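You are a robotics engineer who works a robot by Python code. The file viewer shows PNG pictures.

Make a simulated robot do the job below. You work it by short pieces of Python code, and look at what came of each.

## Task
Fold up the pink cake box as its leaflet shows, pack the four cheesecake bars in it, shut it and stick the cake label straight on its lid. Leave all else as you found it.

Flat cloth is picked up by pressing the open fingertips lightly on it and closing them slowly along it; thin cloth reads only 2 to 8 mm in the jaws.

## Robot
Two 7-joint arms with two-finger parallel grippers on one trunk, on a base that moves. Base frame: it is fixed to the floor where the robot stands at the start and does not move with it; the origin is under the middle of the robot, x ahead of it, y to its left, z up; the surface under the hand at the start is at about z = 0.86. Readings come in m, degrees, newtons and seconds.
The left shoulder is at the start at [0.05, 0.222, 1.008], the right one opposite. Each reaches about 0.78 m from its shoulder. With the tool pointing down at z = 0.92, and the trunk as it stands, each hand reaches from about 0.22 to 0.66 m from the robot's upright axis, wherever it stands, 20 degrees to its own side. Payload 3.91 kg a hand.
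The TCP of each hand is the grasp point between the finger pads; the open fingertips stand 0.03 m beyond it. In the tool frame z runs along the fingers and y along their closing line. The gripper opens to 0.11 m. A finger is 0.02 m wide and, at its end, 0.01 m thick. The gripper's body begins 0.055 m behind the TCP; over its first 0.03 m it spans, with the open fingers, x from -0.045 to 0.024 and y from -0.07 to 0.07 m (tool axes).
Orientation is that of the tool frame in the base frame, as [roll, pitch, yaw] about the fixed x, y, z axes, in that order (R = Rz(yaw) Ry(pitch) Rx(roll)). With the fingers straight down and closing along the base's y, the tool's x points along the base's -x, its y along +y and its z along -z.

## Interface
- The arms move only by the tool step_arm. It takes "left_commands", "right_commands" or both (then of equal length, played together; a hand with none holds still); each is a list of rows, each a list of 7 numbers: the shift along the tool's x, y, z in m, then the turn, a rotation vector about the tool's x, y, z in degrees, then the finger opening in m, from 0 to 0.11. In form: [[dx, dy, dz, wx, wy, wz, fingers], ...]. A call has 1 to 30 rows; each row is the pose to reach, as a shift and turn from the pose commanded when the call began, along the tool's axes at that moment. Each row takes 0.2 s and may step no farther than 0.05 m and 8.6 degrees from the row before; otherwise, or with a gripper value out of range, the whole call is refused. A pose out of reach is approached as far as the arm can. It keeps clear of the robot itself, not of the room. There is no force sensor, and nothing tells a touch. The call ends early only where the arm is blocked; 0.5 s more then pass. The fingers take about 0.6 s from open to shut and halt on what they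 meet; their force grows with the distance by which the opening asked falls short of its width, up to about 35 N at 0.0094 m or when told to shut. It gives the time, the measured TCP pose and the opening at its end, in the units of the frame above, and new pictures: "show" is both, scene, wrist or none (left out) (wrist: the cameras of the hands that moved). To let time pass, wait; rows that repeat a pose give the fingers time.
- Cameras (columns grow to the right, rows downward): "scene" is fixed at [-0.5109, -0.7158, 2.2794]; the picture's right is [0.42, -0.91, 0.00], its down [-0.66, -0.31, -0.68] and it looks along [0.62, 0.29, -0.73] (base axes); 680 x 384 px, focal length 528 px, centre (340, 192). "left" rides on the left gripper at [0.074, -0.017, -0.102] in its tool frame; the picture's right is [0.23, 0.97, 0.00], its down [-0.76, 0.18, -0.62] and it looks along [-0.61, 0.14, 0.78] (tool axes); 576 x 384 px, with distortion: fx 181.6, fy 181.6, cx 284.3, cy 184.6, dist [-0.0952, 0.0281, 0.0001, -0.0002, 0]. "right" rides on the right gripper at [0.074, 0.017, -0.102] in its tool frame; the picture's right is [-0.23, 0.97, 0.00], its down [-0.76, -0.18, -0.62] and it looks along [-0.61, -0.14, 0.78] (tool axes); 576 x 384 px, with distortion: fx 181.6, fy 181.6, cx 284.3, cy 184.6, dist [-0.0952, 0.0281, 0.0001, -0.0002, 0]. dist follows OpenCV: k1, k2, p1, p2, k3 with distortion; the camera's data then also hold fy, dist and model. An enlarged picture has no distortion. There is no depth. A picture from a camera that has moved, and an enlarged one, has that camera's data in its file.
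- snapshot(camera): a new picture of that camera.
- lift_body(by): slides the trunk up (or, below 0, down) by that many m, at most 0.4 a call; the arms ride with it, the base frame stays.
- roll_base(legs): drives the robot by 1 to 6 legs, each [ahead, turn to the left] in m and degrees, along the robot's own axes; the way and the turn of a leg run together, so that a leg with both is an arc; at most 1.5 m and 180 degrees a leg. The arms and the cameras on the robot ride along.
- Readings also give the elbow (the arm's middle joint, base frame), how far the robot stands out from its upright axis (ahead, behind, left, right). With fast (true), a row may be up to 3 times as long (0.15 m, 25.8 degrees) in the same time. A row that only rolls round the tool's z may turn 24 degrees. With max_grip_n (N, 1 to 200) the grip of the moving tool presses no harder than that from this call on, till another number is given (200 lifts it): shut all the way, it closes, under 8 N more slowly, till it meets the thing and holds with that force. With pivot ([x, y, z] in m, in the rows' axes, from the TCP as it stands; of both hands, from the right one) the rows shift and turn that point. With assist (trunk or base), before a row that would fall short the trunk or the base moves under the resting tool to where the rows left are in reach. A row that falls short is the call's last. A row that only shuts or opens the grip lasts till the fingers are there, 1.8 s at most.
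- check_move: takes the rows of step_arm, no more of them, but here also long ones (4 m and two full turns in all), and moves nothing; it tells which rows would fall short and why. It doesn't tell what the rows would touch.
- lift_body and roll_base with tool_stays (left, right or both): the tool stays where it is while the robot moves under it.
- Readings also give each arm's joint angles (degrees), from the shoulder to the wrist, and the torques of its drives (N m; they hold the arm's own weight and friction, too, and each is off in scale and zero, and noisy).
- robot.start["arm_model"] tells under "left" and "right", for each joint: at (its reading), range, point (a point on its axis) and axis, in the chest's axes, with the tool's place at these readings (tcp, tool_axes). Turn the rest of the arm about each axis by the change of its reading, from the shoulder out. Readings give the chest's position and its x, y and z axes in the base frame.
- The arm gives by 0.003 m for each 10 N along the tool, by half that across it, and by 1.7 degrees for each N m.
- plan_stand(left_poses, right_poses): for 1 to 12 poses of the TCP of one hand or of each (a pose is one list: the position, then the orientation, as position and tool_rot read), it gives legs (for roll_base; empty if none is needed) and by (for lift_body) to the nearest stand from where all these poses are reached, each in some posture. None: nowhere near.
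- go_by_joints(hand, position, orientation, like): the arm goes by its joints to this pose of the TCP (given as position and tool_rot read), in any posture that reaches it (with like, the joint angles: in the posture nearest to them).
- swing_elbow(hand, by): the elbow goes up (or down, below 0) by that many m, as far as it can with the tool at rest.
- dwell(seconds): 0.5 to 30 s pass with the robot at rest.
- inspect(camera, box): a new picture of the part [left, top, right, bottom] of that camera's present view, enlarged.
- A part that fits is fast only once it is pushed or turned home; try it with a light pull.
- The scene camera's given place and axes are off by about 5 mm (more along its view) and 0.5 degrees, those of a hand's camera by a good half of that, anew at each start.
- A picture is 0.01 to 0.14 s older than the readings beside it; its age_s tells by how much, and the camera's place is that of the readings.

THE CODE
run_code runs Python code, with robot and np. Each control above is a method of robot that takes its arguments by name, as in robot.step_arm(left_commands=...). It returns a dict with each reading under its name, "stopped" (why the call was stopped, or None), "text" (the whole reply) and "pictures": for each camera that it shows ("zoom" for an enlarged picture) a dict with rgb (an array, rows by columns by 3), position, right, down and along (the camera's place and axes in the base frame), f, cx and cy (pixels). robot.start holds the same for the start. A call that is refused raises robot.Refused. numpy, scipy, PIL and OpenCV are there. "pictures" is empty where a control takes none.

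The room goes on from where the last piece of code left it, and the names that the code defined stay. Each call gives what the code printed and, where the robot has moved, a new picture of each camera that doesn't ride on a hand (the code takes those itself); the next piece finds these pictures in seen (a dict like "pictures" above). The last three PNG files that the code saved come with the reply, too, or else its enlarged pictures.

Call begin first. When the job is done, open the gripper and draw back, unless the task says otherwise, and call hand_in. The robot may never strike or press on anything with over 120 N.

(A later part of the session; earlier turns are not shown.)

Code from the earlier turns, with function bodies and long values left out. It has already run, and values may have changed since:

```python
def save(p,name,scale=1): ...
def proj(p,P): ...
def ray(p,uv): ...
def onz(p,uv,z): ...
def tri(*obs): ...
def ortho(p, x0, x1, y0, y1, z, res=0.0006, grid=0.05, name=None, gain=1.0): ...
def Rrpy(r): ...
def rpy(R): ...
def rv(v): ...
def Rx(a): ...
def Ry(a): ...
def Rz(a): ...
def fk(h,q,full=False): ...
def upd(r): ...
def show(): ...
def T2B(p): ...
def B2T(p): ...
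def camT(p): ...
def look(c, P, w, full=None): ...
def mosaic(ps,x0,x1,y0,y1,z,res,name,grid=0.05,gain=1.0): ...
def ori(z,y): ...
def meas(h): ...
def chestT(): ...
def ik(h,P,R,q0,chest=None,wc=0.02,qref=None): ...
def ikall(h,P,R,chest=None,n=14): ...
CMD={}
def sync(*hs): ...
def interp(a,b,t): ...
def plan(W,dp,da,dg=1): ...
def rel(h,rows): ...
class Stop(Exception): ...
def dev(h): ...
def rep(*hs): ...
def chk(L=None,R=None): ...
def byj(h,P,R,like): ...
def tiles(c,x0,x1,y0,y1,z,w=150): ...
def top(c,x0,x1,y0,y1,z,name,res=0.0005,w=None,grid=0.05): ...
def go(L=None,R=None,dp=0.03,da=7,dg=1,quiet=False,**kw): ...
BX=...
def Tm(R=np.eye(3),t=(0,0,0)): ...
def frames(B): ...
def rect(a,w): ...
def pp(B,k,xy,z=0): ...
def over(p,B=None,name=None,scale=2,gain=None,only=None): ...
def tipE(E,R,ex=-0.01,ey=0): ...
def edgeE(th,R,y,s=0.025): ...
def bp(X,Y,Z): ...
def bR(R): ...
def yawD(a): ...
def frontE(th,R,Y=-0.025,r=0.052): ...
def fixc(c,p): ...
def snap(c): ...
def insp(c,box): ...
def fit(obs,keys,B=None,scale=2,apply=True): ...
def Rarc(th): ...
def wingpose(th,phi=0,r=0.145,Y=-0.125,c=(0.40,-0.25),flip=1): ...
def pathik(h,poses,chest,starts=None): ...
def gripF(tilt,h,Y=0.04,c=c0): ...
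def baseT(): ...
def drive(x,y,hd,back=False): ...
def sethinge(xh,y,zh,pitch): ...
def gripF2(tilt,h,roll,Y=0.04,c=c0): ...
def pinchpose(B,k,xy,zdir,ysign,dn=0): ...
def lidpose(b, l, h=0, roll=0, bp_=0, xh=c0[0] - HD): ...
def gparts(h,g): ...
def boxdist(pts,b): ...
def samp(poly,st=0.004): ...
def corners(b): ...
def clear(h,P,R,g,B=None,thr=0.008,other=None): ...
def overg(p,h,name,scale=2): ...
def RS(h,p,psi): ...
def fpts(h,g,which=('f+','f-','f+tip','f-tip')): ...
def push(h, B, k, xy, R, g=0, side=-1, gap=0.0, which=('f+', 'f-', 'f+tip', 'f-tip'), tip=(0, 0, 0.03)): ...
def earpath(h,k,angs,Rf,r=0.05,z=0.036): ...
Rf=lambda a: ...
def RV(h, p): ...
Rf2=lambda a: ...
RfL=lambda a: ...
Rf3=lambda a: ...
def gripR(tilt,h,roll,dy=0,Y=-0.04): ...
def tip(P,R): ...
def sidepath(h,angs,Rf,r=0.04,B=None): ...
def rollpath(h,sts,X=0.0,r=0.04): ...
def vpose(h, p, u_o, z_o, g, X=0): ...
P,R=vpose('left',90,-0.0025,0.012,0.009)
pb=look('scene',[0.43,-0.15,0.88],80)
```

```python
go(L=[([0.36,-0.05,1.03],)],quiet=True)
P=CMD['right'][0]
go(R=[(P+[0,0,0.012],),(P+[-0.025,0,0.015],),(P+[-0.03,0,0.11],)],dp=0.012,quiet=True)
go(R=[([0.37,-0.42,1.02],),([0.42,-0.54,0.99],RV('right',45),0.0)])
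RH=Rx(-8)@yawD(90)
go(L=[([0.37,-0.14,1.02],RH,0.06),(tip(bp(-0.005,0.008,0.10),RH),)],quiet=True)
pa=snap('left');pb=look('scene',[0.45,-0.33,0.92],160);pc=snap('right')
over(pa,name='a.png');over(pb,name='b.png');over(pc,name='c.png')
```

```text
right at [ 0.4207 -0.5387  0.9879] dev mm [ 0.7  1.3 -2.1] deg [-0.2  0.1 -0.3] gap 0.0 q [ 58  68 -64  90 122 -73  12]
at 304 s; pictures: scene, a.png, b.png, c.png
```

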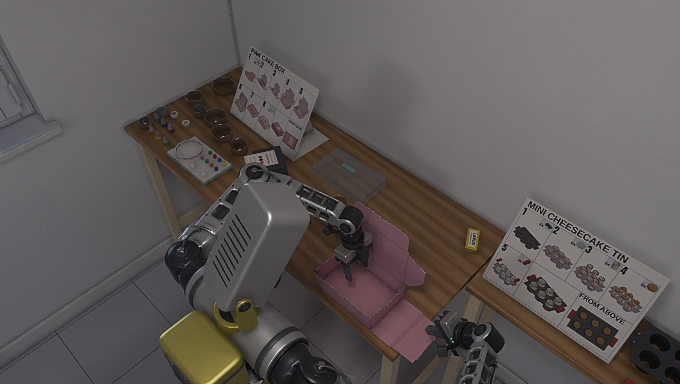

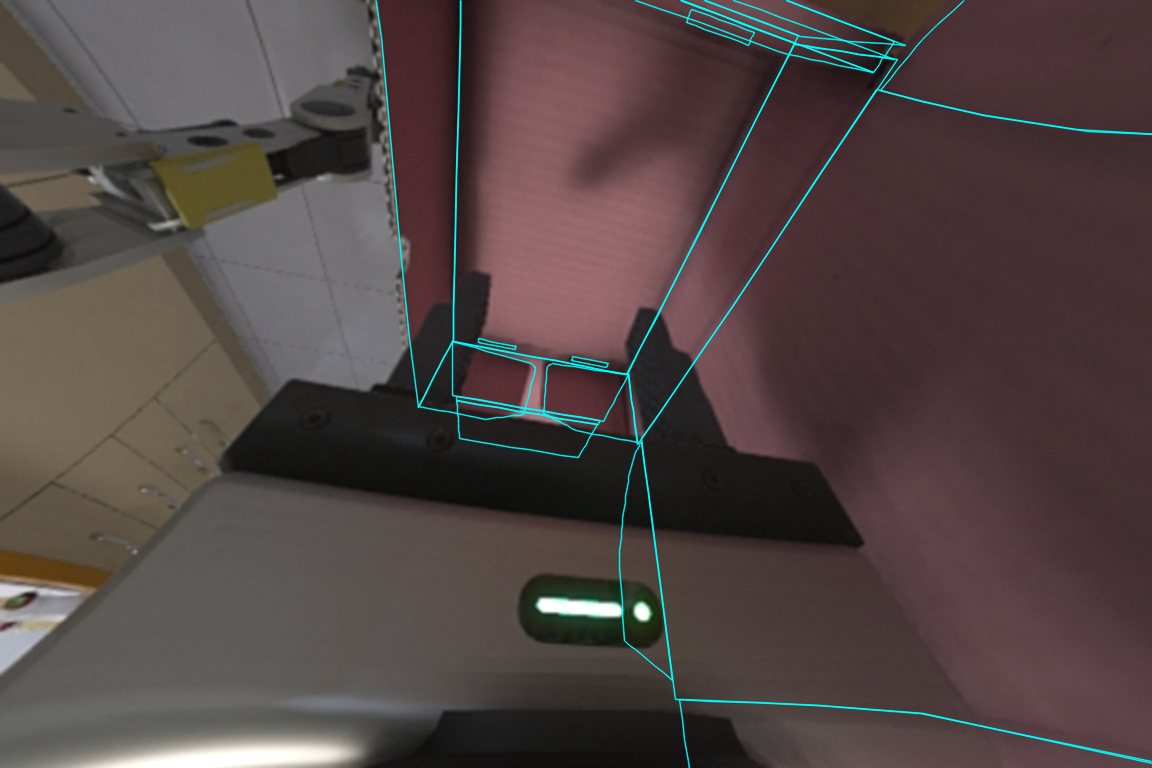

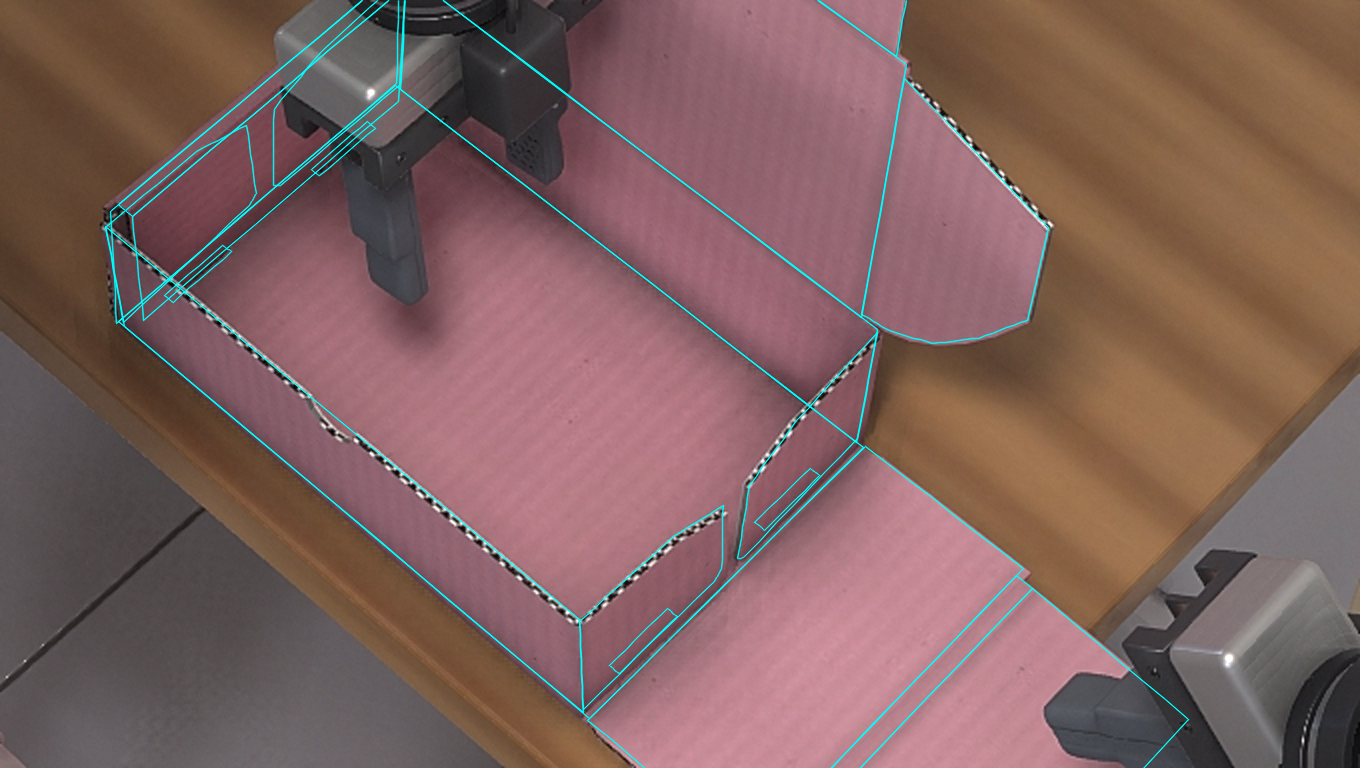

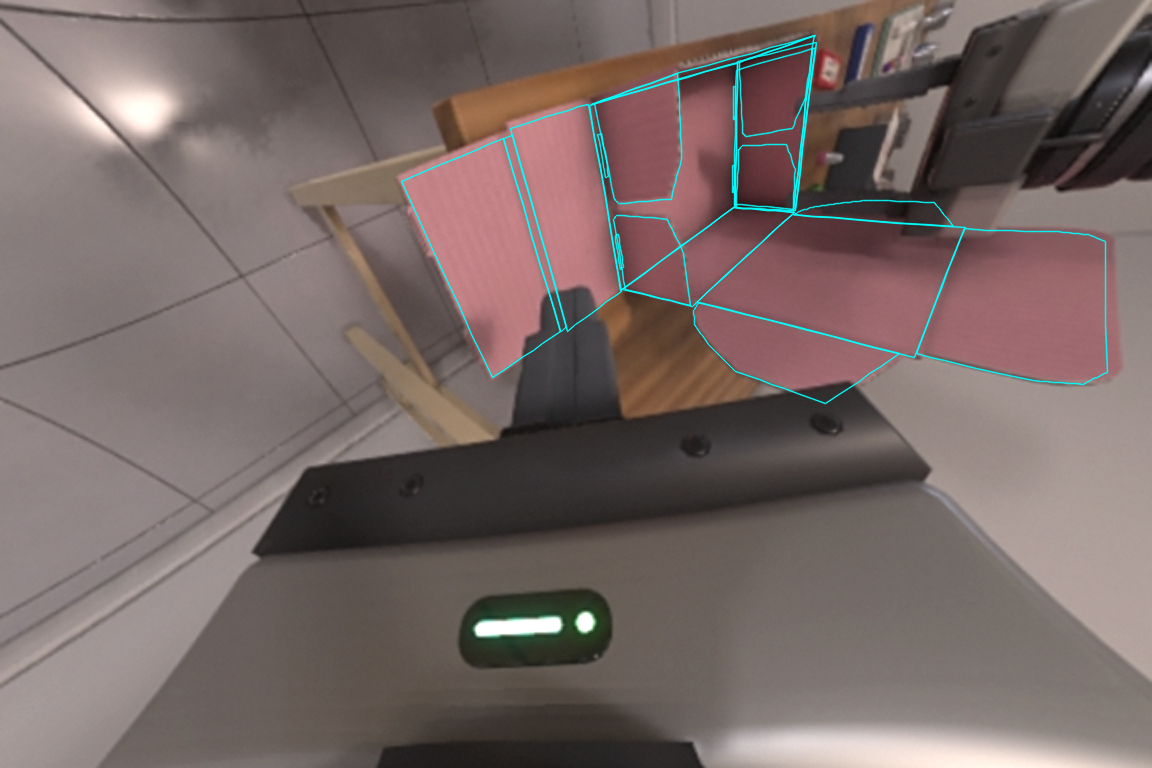

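```python
go(L=[(tip(bp(0.004,0.008,0.012),RH),)],dp=0.015,quiet=True)
go(L=[(tip(bp(0.012,0.008,0.012),RH),),(tip(bp(0.012,0.008,-0.0025),RH),)],dp=0.004)
oth=(*meas('left'),0.06)
R36r=RV('right',36)
pre=[(tip([0.4315,-0.555,0.90],R36r),R36r,0),(tip([0.4315,-0.55,0.815],R36r),),(tip([0.4315,-0.497,0.815],R36r),)]
p0=[push('right',dict(BX,sr=a,tr=t,ir=t),'ir',(0.043,0.0),R36r) for a,t in((0,0),(8,2),(16,3),(25,5),(35,6))]
BX2=dict(BX)
rp=rollpath('right',[(45,12),(55,12),(65,12),(75,12),(85,12),(90,15),(90,30),(90,45),(90,60),(90,75),(90,90),(90,105),(90,120),(90,135),(90,150),(90,158)])
for w in p0:print(w[0]+0.03*R36r[:,2])
for w,B in rp: print(B['sr'],B['tr']*2,w[0],round(w[2],4),{k:v for k,v in clear('right',*w,B,other=oth,thr=0.004).items() if k[0]!='f'},{k:v for k,v in clear('left',*oth,B,thr=0.008).items() if k[0]!='f'})
chk(R=pre+p0+[w for w,B in rp])
```

```text
left at [ 0.4445 -0.2418  0.8947] dev mm [1.  1.2 7.5] deg [-0.2 -0.   0. ] gap 0.0597 q [  83   16 -106   81   90  -64  -25]
[ 0.4311 -0.4949  0.8194]
[ 0.4311 -0.4998  0.8507]
[ 0.4311 -0.498   0.8765]
[ 0.4311 -0.4903  0.9049]
[ 0.4311 -0.475   0.9312]
45 12.0 [ 0.4311 -0.4845  0.9618] 0 {} {'body:lid': 7}
55 12.0 [ 0.4311 -0.4676  0.976 ] 0 {} {'body:lid': 7}
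65 12.0 [ 0.4312 -0.4483  0.9869] 0 {} {'body:lid': 7}
75 12.0 [ 0.4312 -0.4271  0.9941] 0 {} {'body:lid': 7}
85 12.0 [ 0.4312 -0.4049  0.9972] 0 {} {'body:lid': 7}
90 15.0 [ 0.4313 -0.3908  0.9969] 0 {} {'body:lid': 7}
90 30.0 [ 0.4313 -0.3888  0.9742] 0.0429 {} {'body:lid': 7}
90 45.0 [ 0.4313 -0.3839  0.9599] 0.0613 {} {'body:lid': 7}
90 60.0 [ 0.4313 -0.3801  0.9454] 0.0755 {} {'body:lid': 7}
90 75.0 [ 0.4313 -0.3759  0.9404] 0.0741 {} {'body:lid': 7}
90 90.0 [ 0.4313 -0.3721  0.938 ] 0.0673 {} {'body:lid': 7}
90 105.0 [ 0.4313 -0.3693  0.9352] 0.0595 {} {'body:lid': 7}
90 120.0 [ 0.4313 -0.3676  0.9321] 0.051 {} {'body:lid': 7}
90 135.0 [ 0.4313 -0.3669  0.9293] 0.0417 {} {'body:lid': 7}
90 150.0 [ 0.4313 -0.3671  0.9268] 0.0318 {} {'body:lid': 7}
90 158.0 [ 0.4313 -0.3675  0.9258] 0.0264 {} {'body:lid': 7}
every row is in reach
at 307 s; pictures: scene
```

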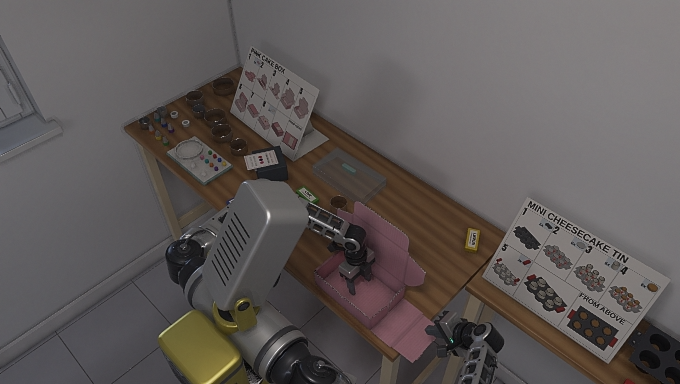

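```python
go(R=pre,dp=0.02)
go(R=p0+[w for w,B in rp[:2]],dp=0.007);rep('left')
B=rp[1][1]
over(snap('right'),B,name='a.png');over(look('scene',[0.45,-0.36,0.93],130),B,name='b.png');over(snap('left'),B,name='c.png')
```

```text
right at [ 0.4311 -0.5208  0.8316] dev mm [-0.4  0.5 -1. ] deg [0.1 0.2 0. ] gap 0.0 q [ 44  51 -68  62 131 -68 -16]
right at [ 0.4326 -0.4663  0.9754] dev mm [ 1.5  1.4 -0.6] deg [-0.2  0.2  0.1] gap 0.0 q [ 53  60 -65  88 131 -64   7]
left at [ 0.4446 -0.242   0.8946] dev mm [1.1 1.  7.4] deg [-0. -0.  0.] gap 0.0597 q [  83   16 -106   81   90  -64  -25]
at 317 s; pictures: scene, a.png, b.png, c.png
```

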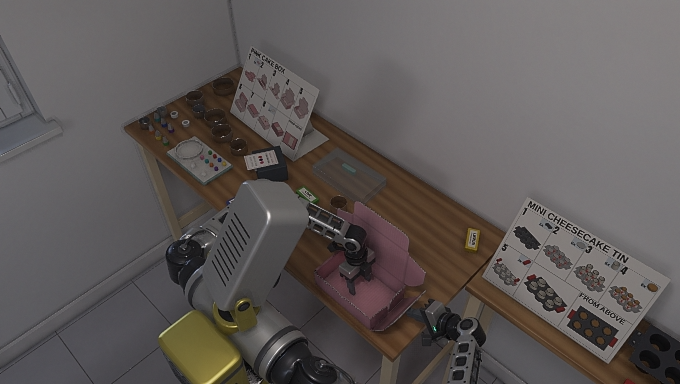

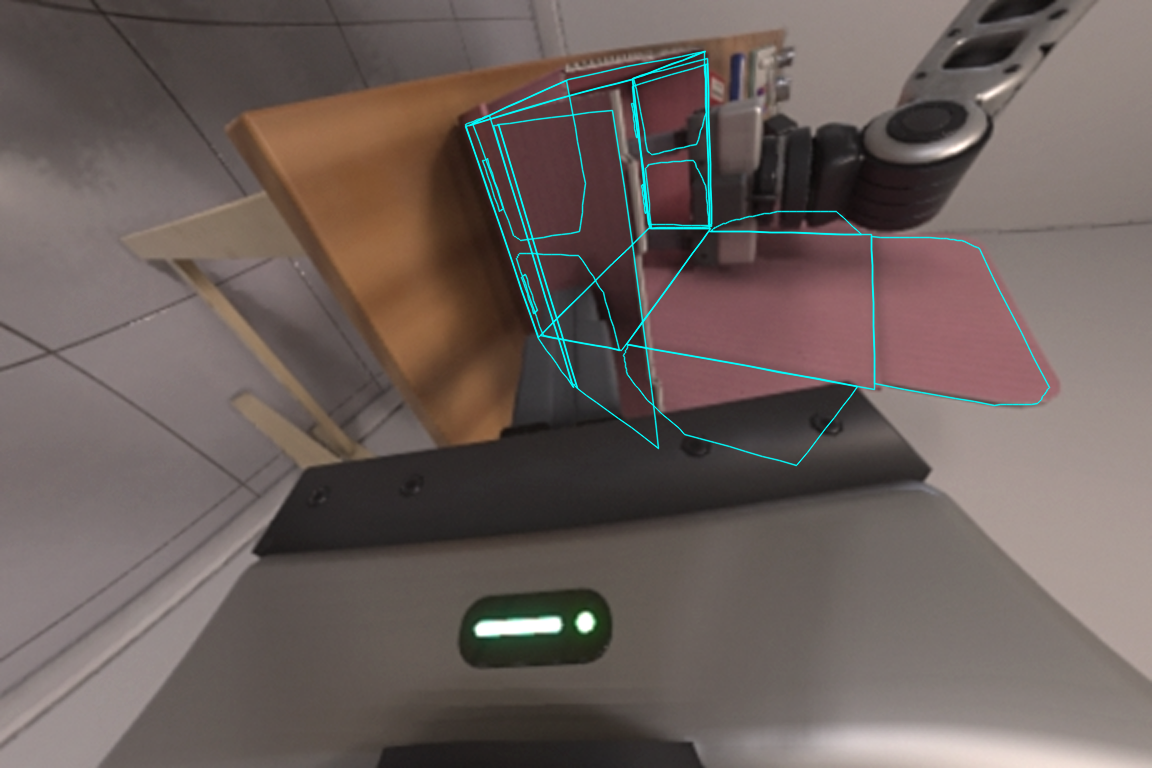

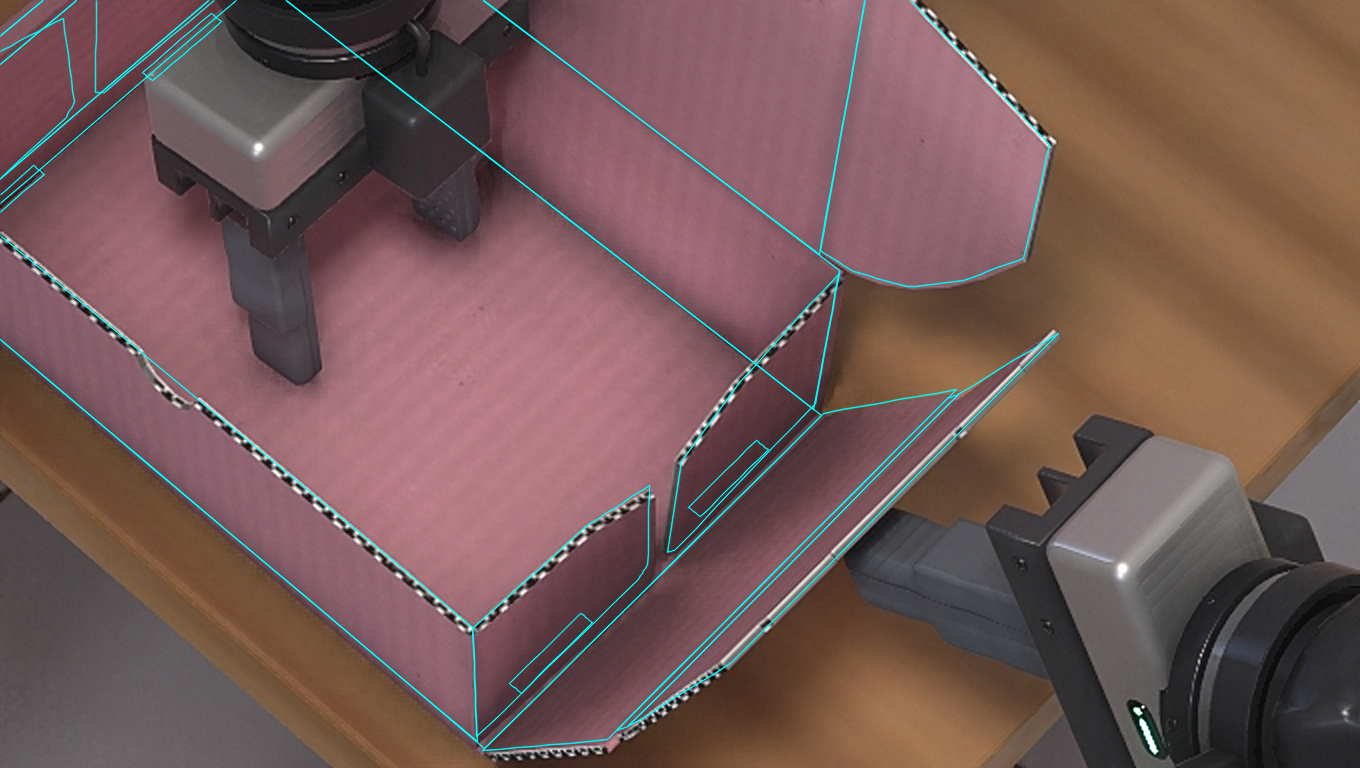

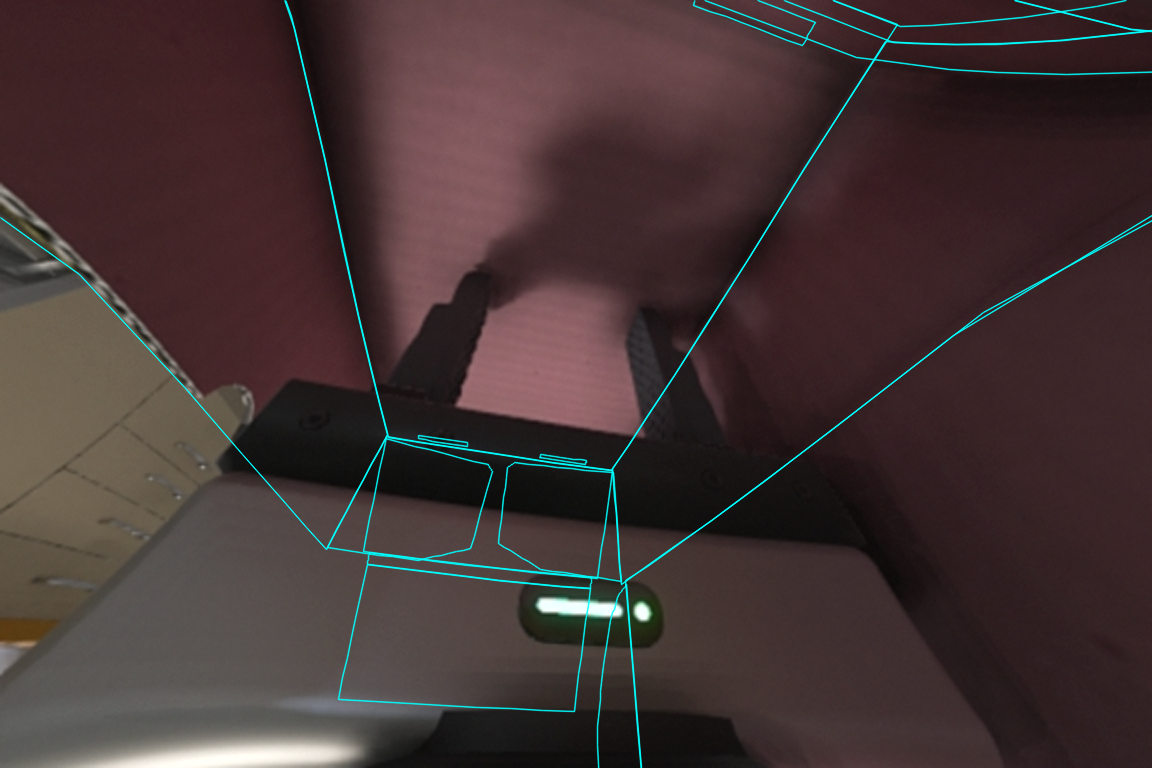

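```python
go(R=[w for w,B in rp[2:6]],dp=0.007)
BX.update(fr=90,br=90)
over(look('scene',[0.45,-0.36,0.93],130),dict(rp[5][1],fr=90,br=90),name='a.png')
go(R=[w for w,B in rp[6:15]],dp=0.005,da=3,dg=0.008);rep('left')
B=dict(rp[14][1],fr=90,br=90)
over(snap('right'),B,name='b.png')
```

```text
right at [ 0.4315 -0.3904  0.9955] dev mm [ 0.2  0.3 -1.4] deg [-0.2  0.2  0.1] gap 0.0 q [ 58  54 -68  95 125 -57  19]
right at [ 0.432  -0.367   0.9282] dev mm [0.7 0.1 1.4] deg [-0.2  0.1 -0.1] gap 0.0322 q [ 77  38 -92  96  87 -69  57]
left at [ 0.4447 -0.2421  0.8946] dev mm [1.2 0.9 7.4] deg [-0.1 -0.   0. ] gap 0.0597 q [  83   16 -106   81   90  -64  -25]
at 326 s; pictures: scene, a.png, b.png
```

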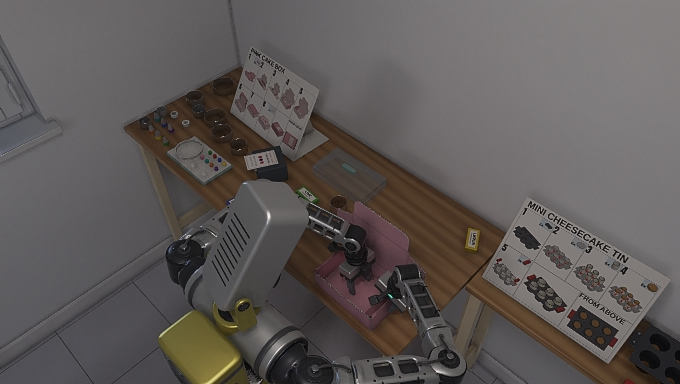

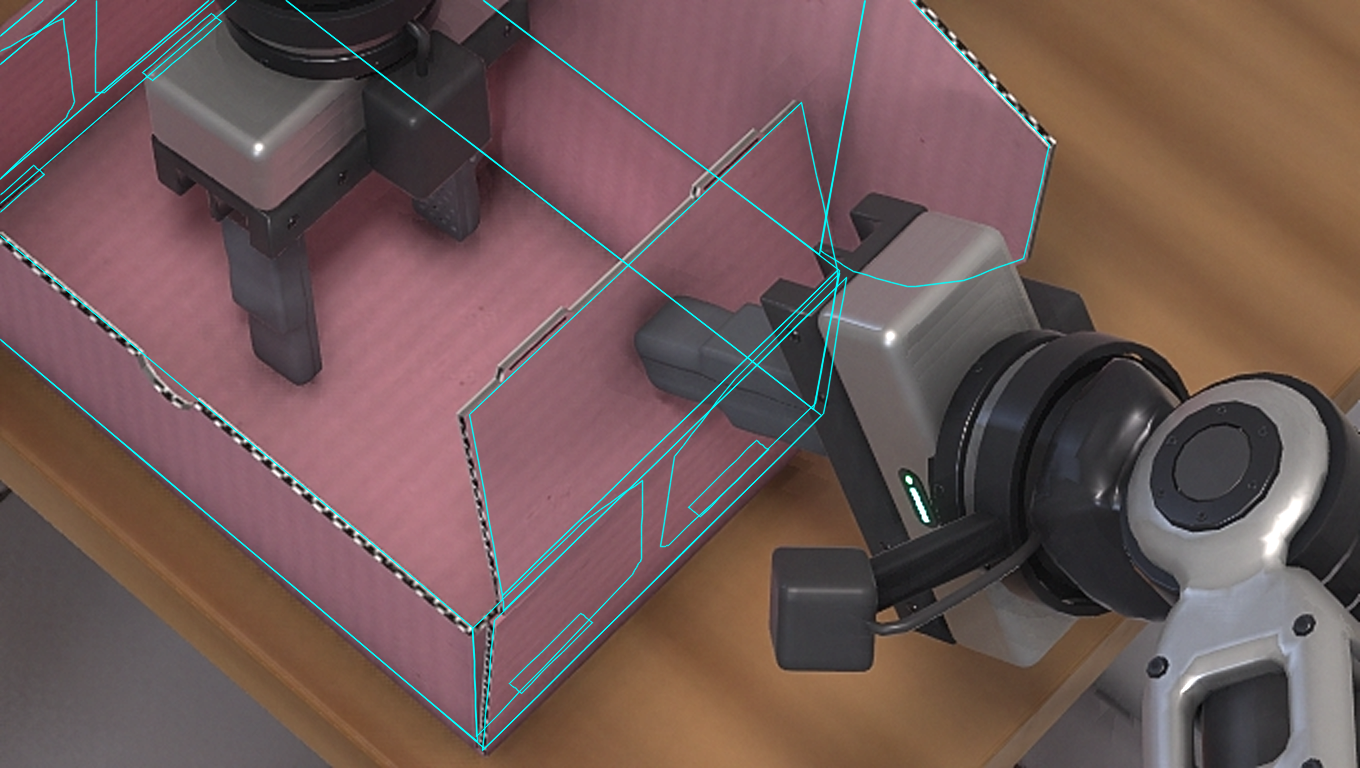

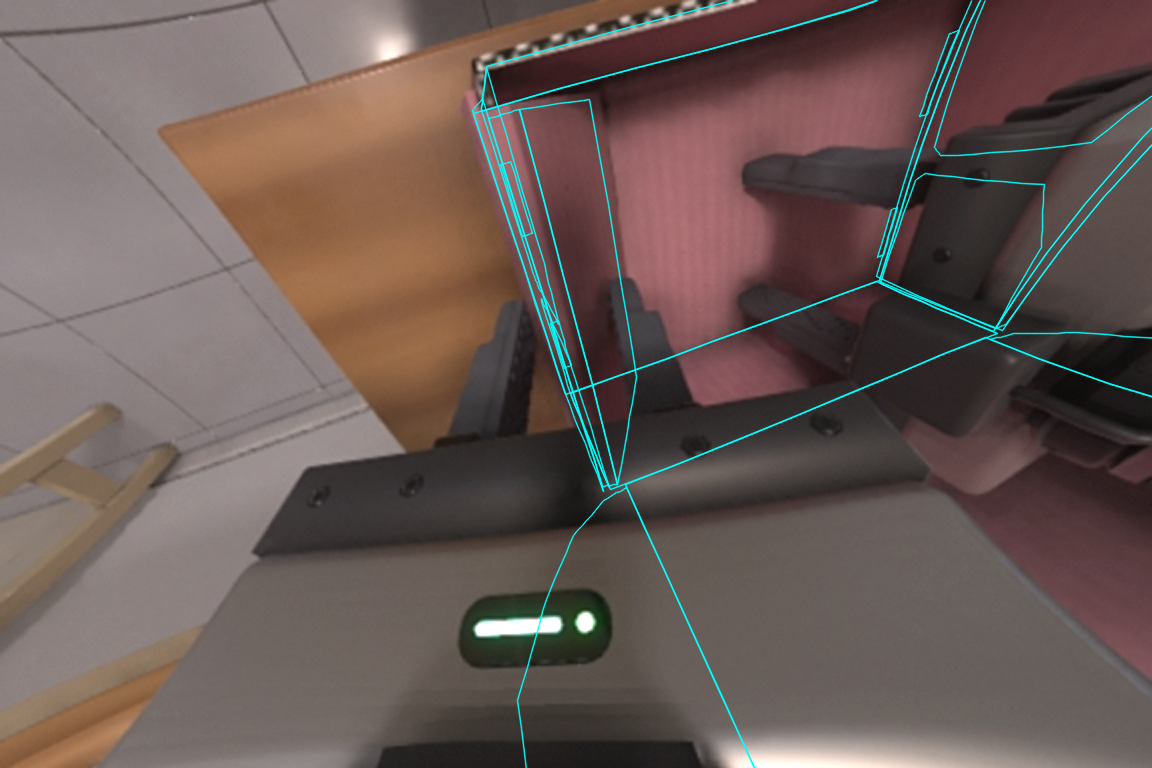

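```python
go(R=[(*vpose('right',82,-0.003,0.033,0.026),0.026),(*vpose('right',92,-0.003,0.031,0.023),0.023)],da=3)
go(R=[(*vpose('right',92,-0.003,0.031,0.017),0.0)]*2,dg=0.006)
for p,z,g in((89,0.032,0.016),(86,0.033,0.015),(84,0.033,0.014),(87,0.034,0.012),(90,0.034,0.012)):
    P,R=vpose('right',p,-0.003,z,g)
    go(R=[(P,R,0),(P,R,0)],da=1.5)
rep('left')
over(snap('right'),name='a.png',only=['base'])
```

```text
right at [ 0.433  -0.3622  0.9224] dev mm [1.7 0.4 1.8] deg [ 0.2 -0.1  0.1] gap 0.0244 q [ 81  28 -97  92  81 -81  66]
right at [ 0.4322 -0.3651  0.9232] dev mm [0.9 0.5 2.5] deg [ 1.6 -0.  -0. ] gap 0.0198 q [ 81  30 -96  93  81 -80  65]
right at [ 0.4316 -0.3659  0.9231] dev mm [0.3 1.8 1. ] deg [ 0.4 -0.2 -0. ] gap 0.0156 q [ 80  31 -96  94  81 -79  64]
right at [ 0.4326 -0.3707  0.9234] dev mm [ 1.3 -0.9 -0.1] deg [-0.4 -0.3 -0.2] gap 0.0111 q [ 80  33 -95  95  82 -77  63]
right at [ 0.4326 -0.371   0.9234] dev mm [ 1.3  0.3 -0.2] deg [-2.1 -0.2 -0.2] gap 0.0106 q [ 79  33 -95  95  82 -77  63]
right at [ 0.4327 -0.3705  0.9233] dev mm [ 1.4  0.3 -1. ] deg [-0.7  0.   0. ] gap 0.0099 q [ 80  32 -96  94  82 -77  64]
right at [ 0.4311 -0.3705  0.9241] dev mm [-0.2 -1.3  0.1] deg [ 0.2 -0.1 -0.1] gap 0.009 q [ 81  31 -97  94  81 -79  65]
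left at [ 0.4448 -0.242   0.8946] dev mm [1.3 1.1 7.4] deg [-0. -0.  0.] gap 0.0597 q [  83   16 -106   80   90  -64  -25]
at 334 s; pictures: scene, a.png
```

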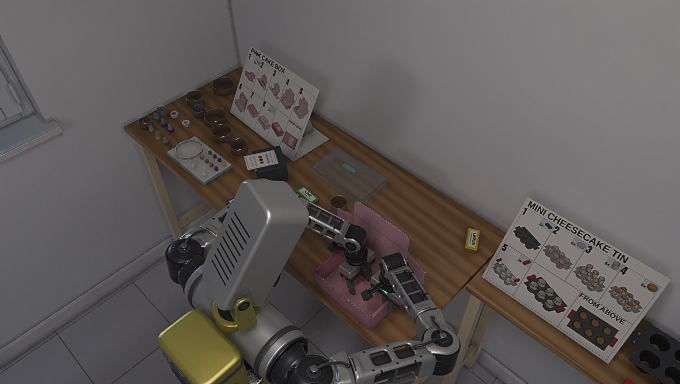

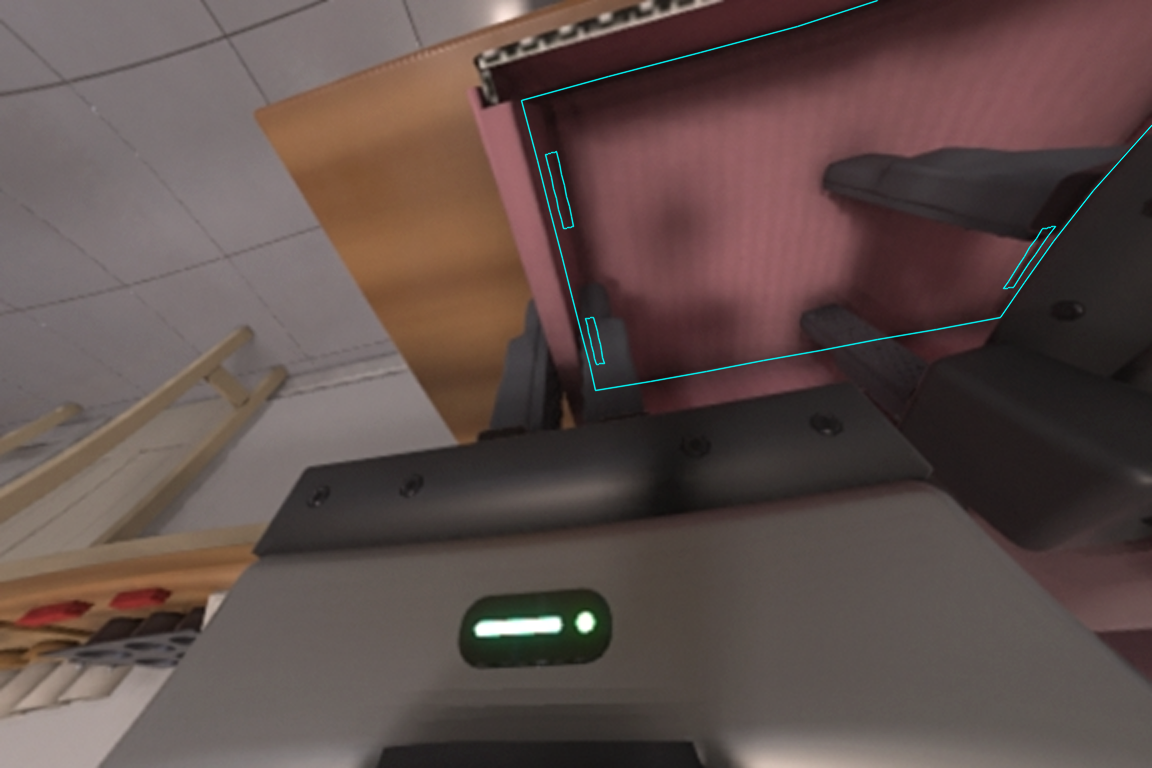

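```python
go(R=[(*vpose('right',90,-0.006,0.034,0.018),0.018)],dg=0.005)
go(R=[(*vpose('right',91,-0.006,0.012,0.018),0.018)],dp=0.006)
P,R=vpose('right',91,-0.002,0.012,0.009)
go(R=[(P,R,0.0)]*3,dg=0.005)
go(R=[(None,None,0.04)],dg=0.006,quiet=True)
go(R=[(P+[0,0,0.08],),(P+[-0.03,-0.06,0.13],RV('right',80))],dp=0.015)
BX.update(sr=90,tr=90,ir=90)
P=CMD['left'][0]
go(L=[(P+[0,0,0.012],),(P+[-0.02,0,0.015],),(P+[-0.025,0,0.10],)],dp=0.012)
over(look('left',bp(0,-0.11,0.02),200),name='a.png',only=[],gain=1.6)
over(look('right',bp(0,0.11,0.02),200),name='c.png',only=[],gain=1.6)
over(look('scene',[0.45,-0.28,0.93],160),name='b.png')
```

```text
right at [ 0.4313 -0.3678  0.923 ] dev mm [ 0.   1.4 -1. ] deg [0.1 0.2 0.1] gap 0.0177 q [ 81  30 -97  93  81 -79  64]
right at [ 0.432  -0.367   0.9024] dev mm [0.7 1.7 0.6] deg [ 0.2 -0.  -0. ] gap 0.0185 q [ 78  29 -98  92  79 -78  65]
right at [ 0.4331 -0.3699  0.9026] dev mm [ 1.8 -0.7  0.7] deg [ 0.5 -0.1 -0.2] gap 0.0089 q [ 78  30 -98  92  79 -78  64]
right at [ 0.4008 -0.4285  1.0325] dev mm [-0.5  0.7  0.6] deg [-0.2 -0.1 -0.4] gap 0.0399 q [ 88  50 -86 109  94 -84  59]
left at [ 0.4197 -0.2435  0.987 ] dev mm [ 1.2 -0.5 -0.2] deg [-0.  -0.   0.2] gap 0.0597 q [  93   20 -101   94   95  -72  -18]
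at 347 s; pictures: scene, a.png, c.png, b.png
```

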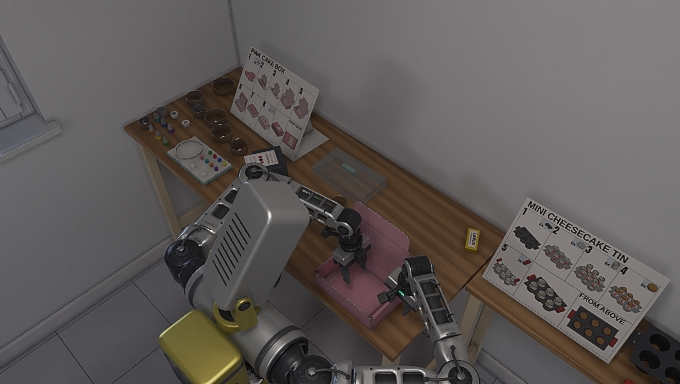

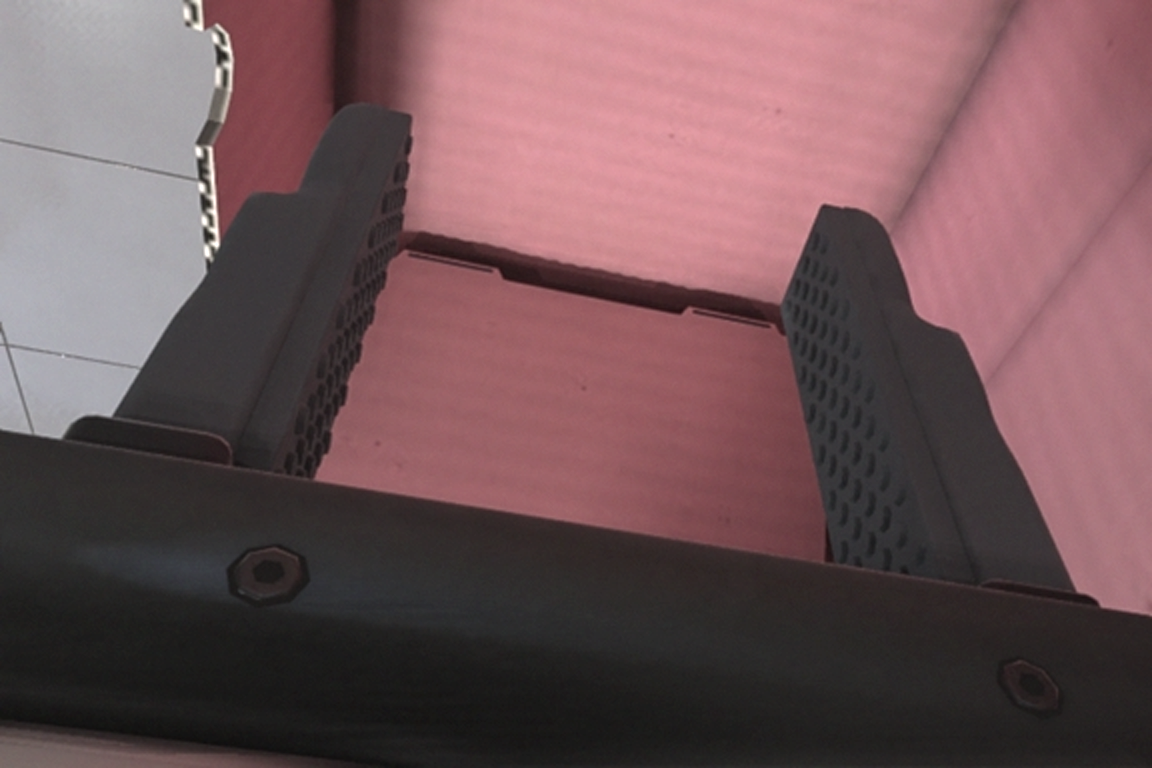

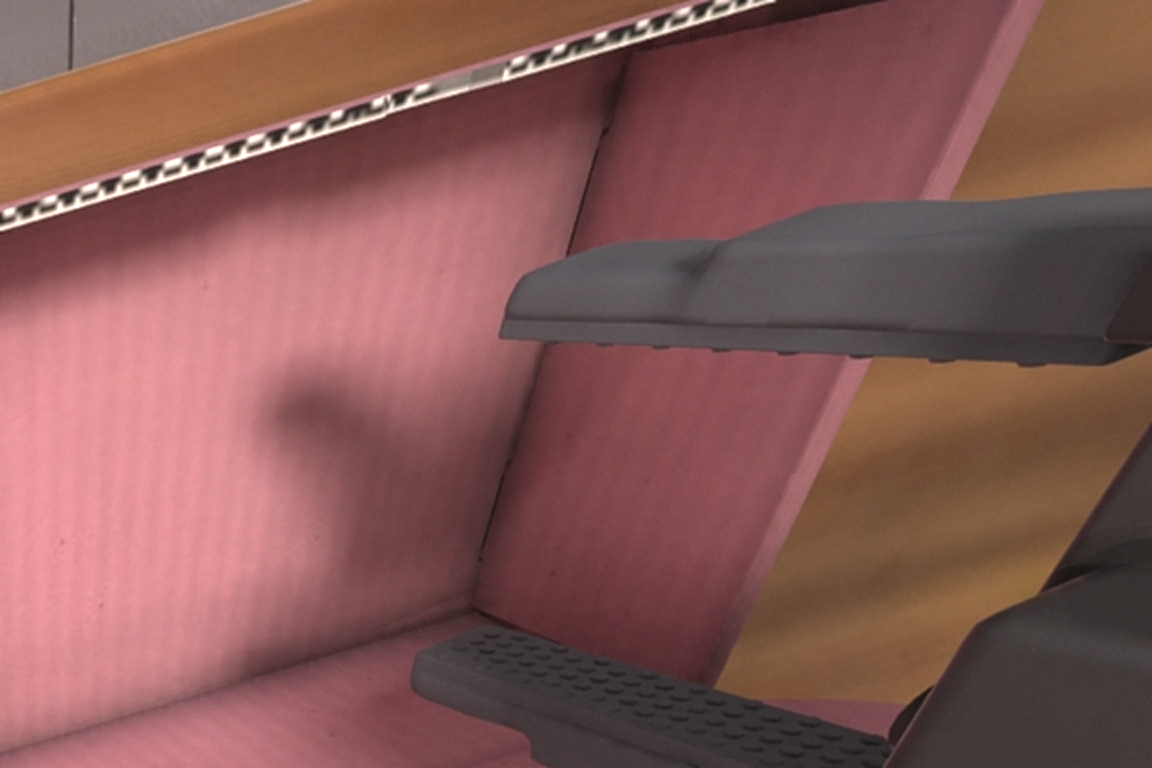

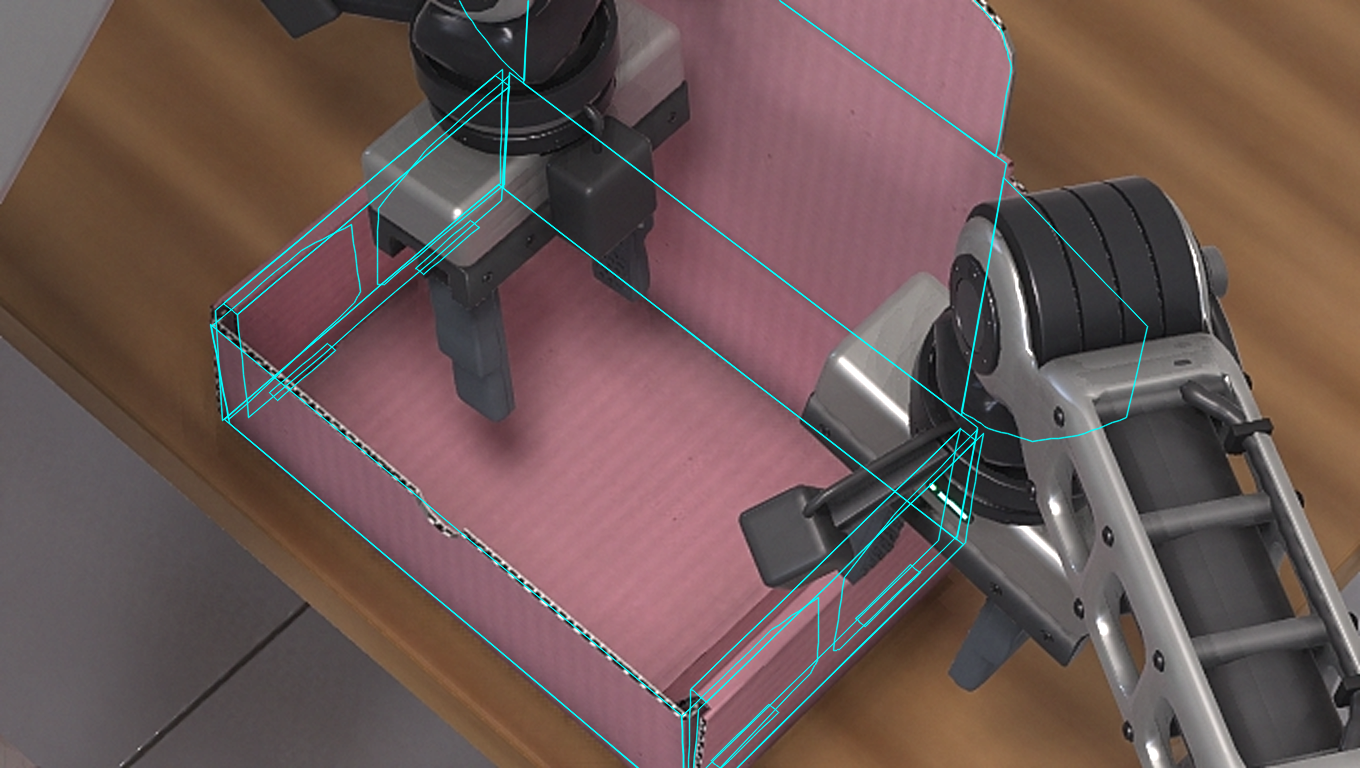

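```python
go(R=[(bp(-0.01,-0.10,0.15),RV('right',90))],quiet=True)
pc=snap('right');over(pc,name='a.png');pz=look('right',bp(-0.04,-0.11,0.05),160);over(pz,name='b.png',gain=1.4)
pa=snap('left');over(pa,name='c.png')
```

```text
at 348 s; pictures: scene, a.png, b.png, c.png
```

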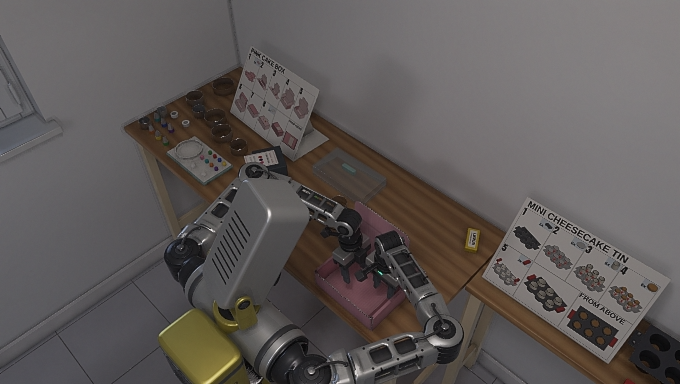

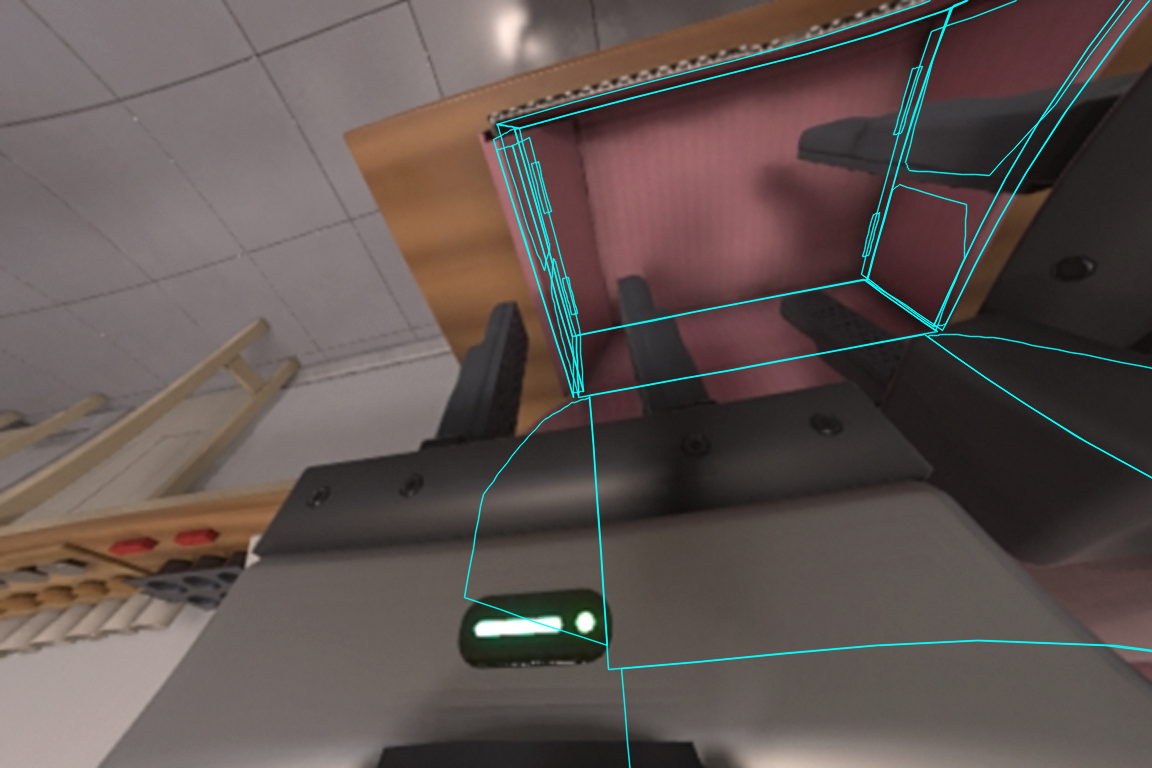

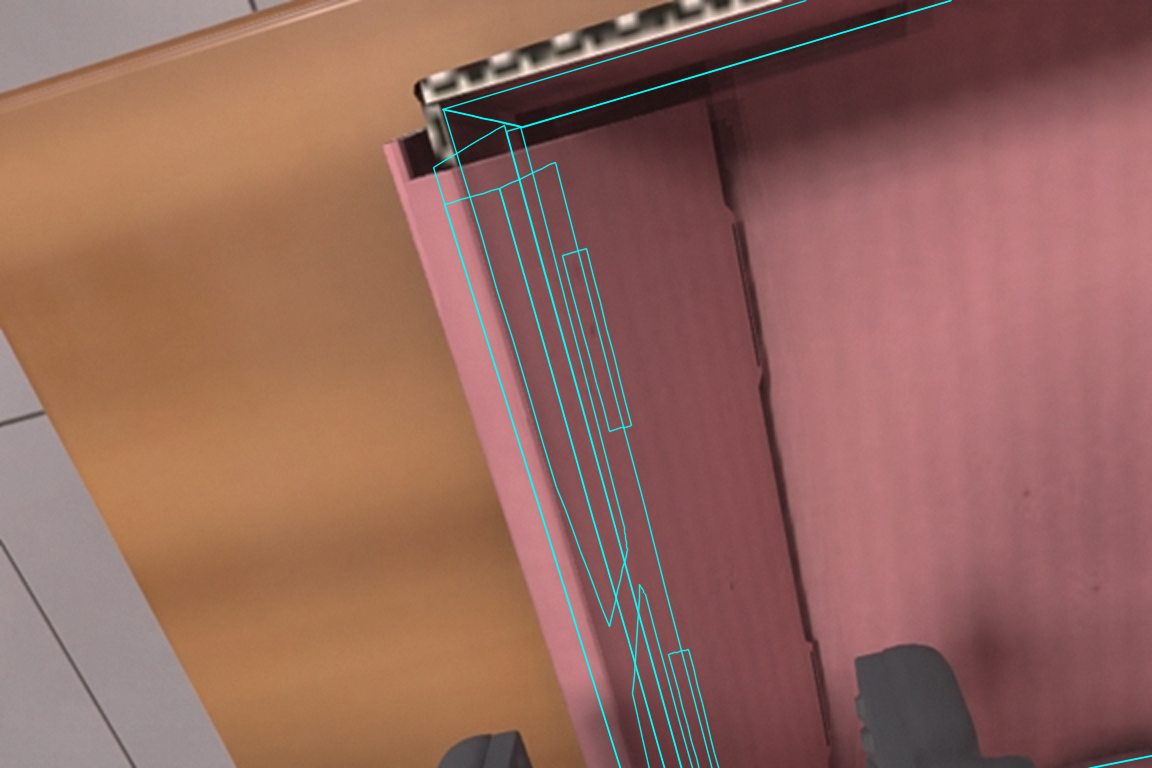

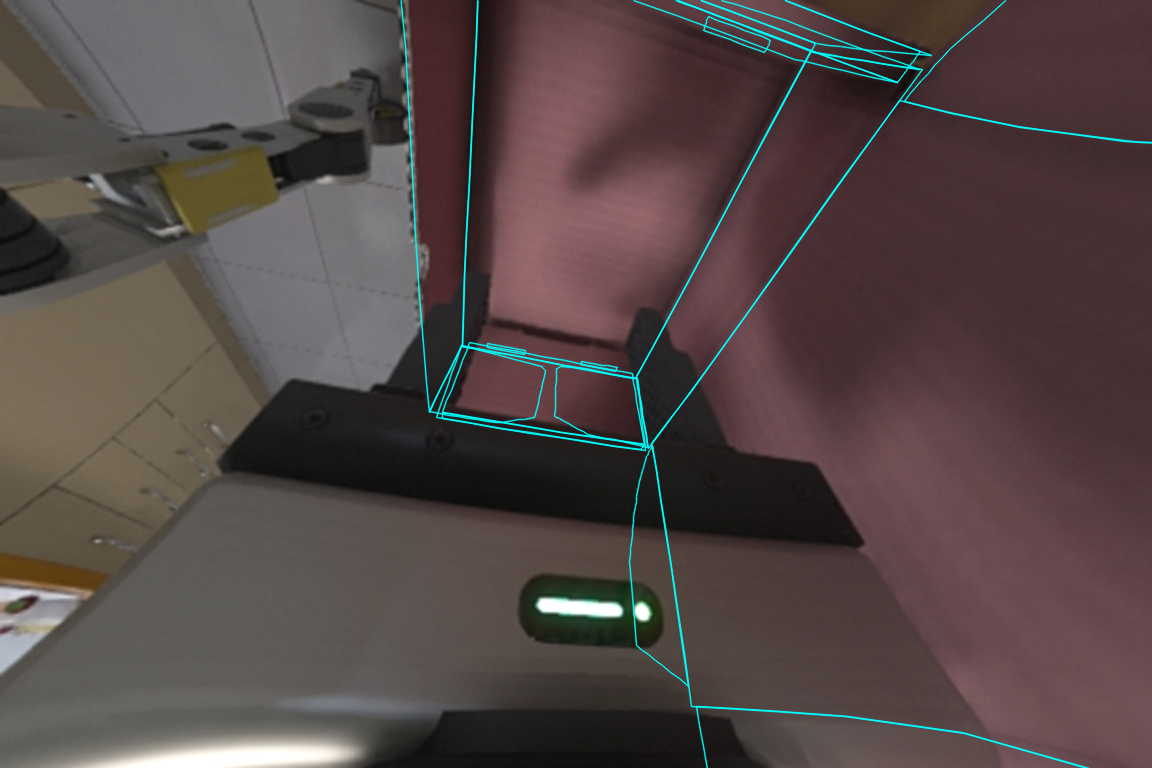

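```python
P,R=vpose('right',90,-0.012,0.032,0.04)
go(R=[(P+[0,0,0.06],R,0.04),(P,)],dp=0.015,quiet=True)
go(R=[(*vpose('right',90,-0.0035,0.030,0.024),0.024),(*vpose('right',90,-0.002,0.027,0.012),0.012)],dp=0.002,dg=0.003)
P,R=vpose('right',90,-0.002,0.026,0.009)
go(R=[(P,R,0.0)]*4,max_grip_n=14)
over(look('left',bp(0,-0.11,0.02),150),name='a.png',only=[],gain=1.6)
go(R=[(P-[0,0,0.011],)],dp=0.002)
over(look('left',bp(0,-0.11,0.02),150),name='b.png',only=[],gain=1.6)
```

```text
right at [ 0.4323 -0.3665  0.9182] dev mm [1.  1.7 1.2] deg [ 0.4  0.3 -0.2] gap 0.0136 q [ 80  30 -97  93  81 -78  64]
right at [ 0.4322 -0.3675  0.9199] dev mm [0.9 2.2 3.9] deg [ 0.5 -0.  -0. ] gap 0.0125 q [ 80  30 -97  93  81 -78  64]
right at [ 0.432  -0.3686  0.9099] dev mm [0.7 1.1 4.9] deg [ 0.2 -0.  -0.1] gap 0.009 q [ 79  30 -98  92  80 -77  64]
at 356 s; pictures: scene, a.png, b.png
```

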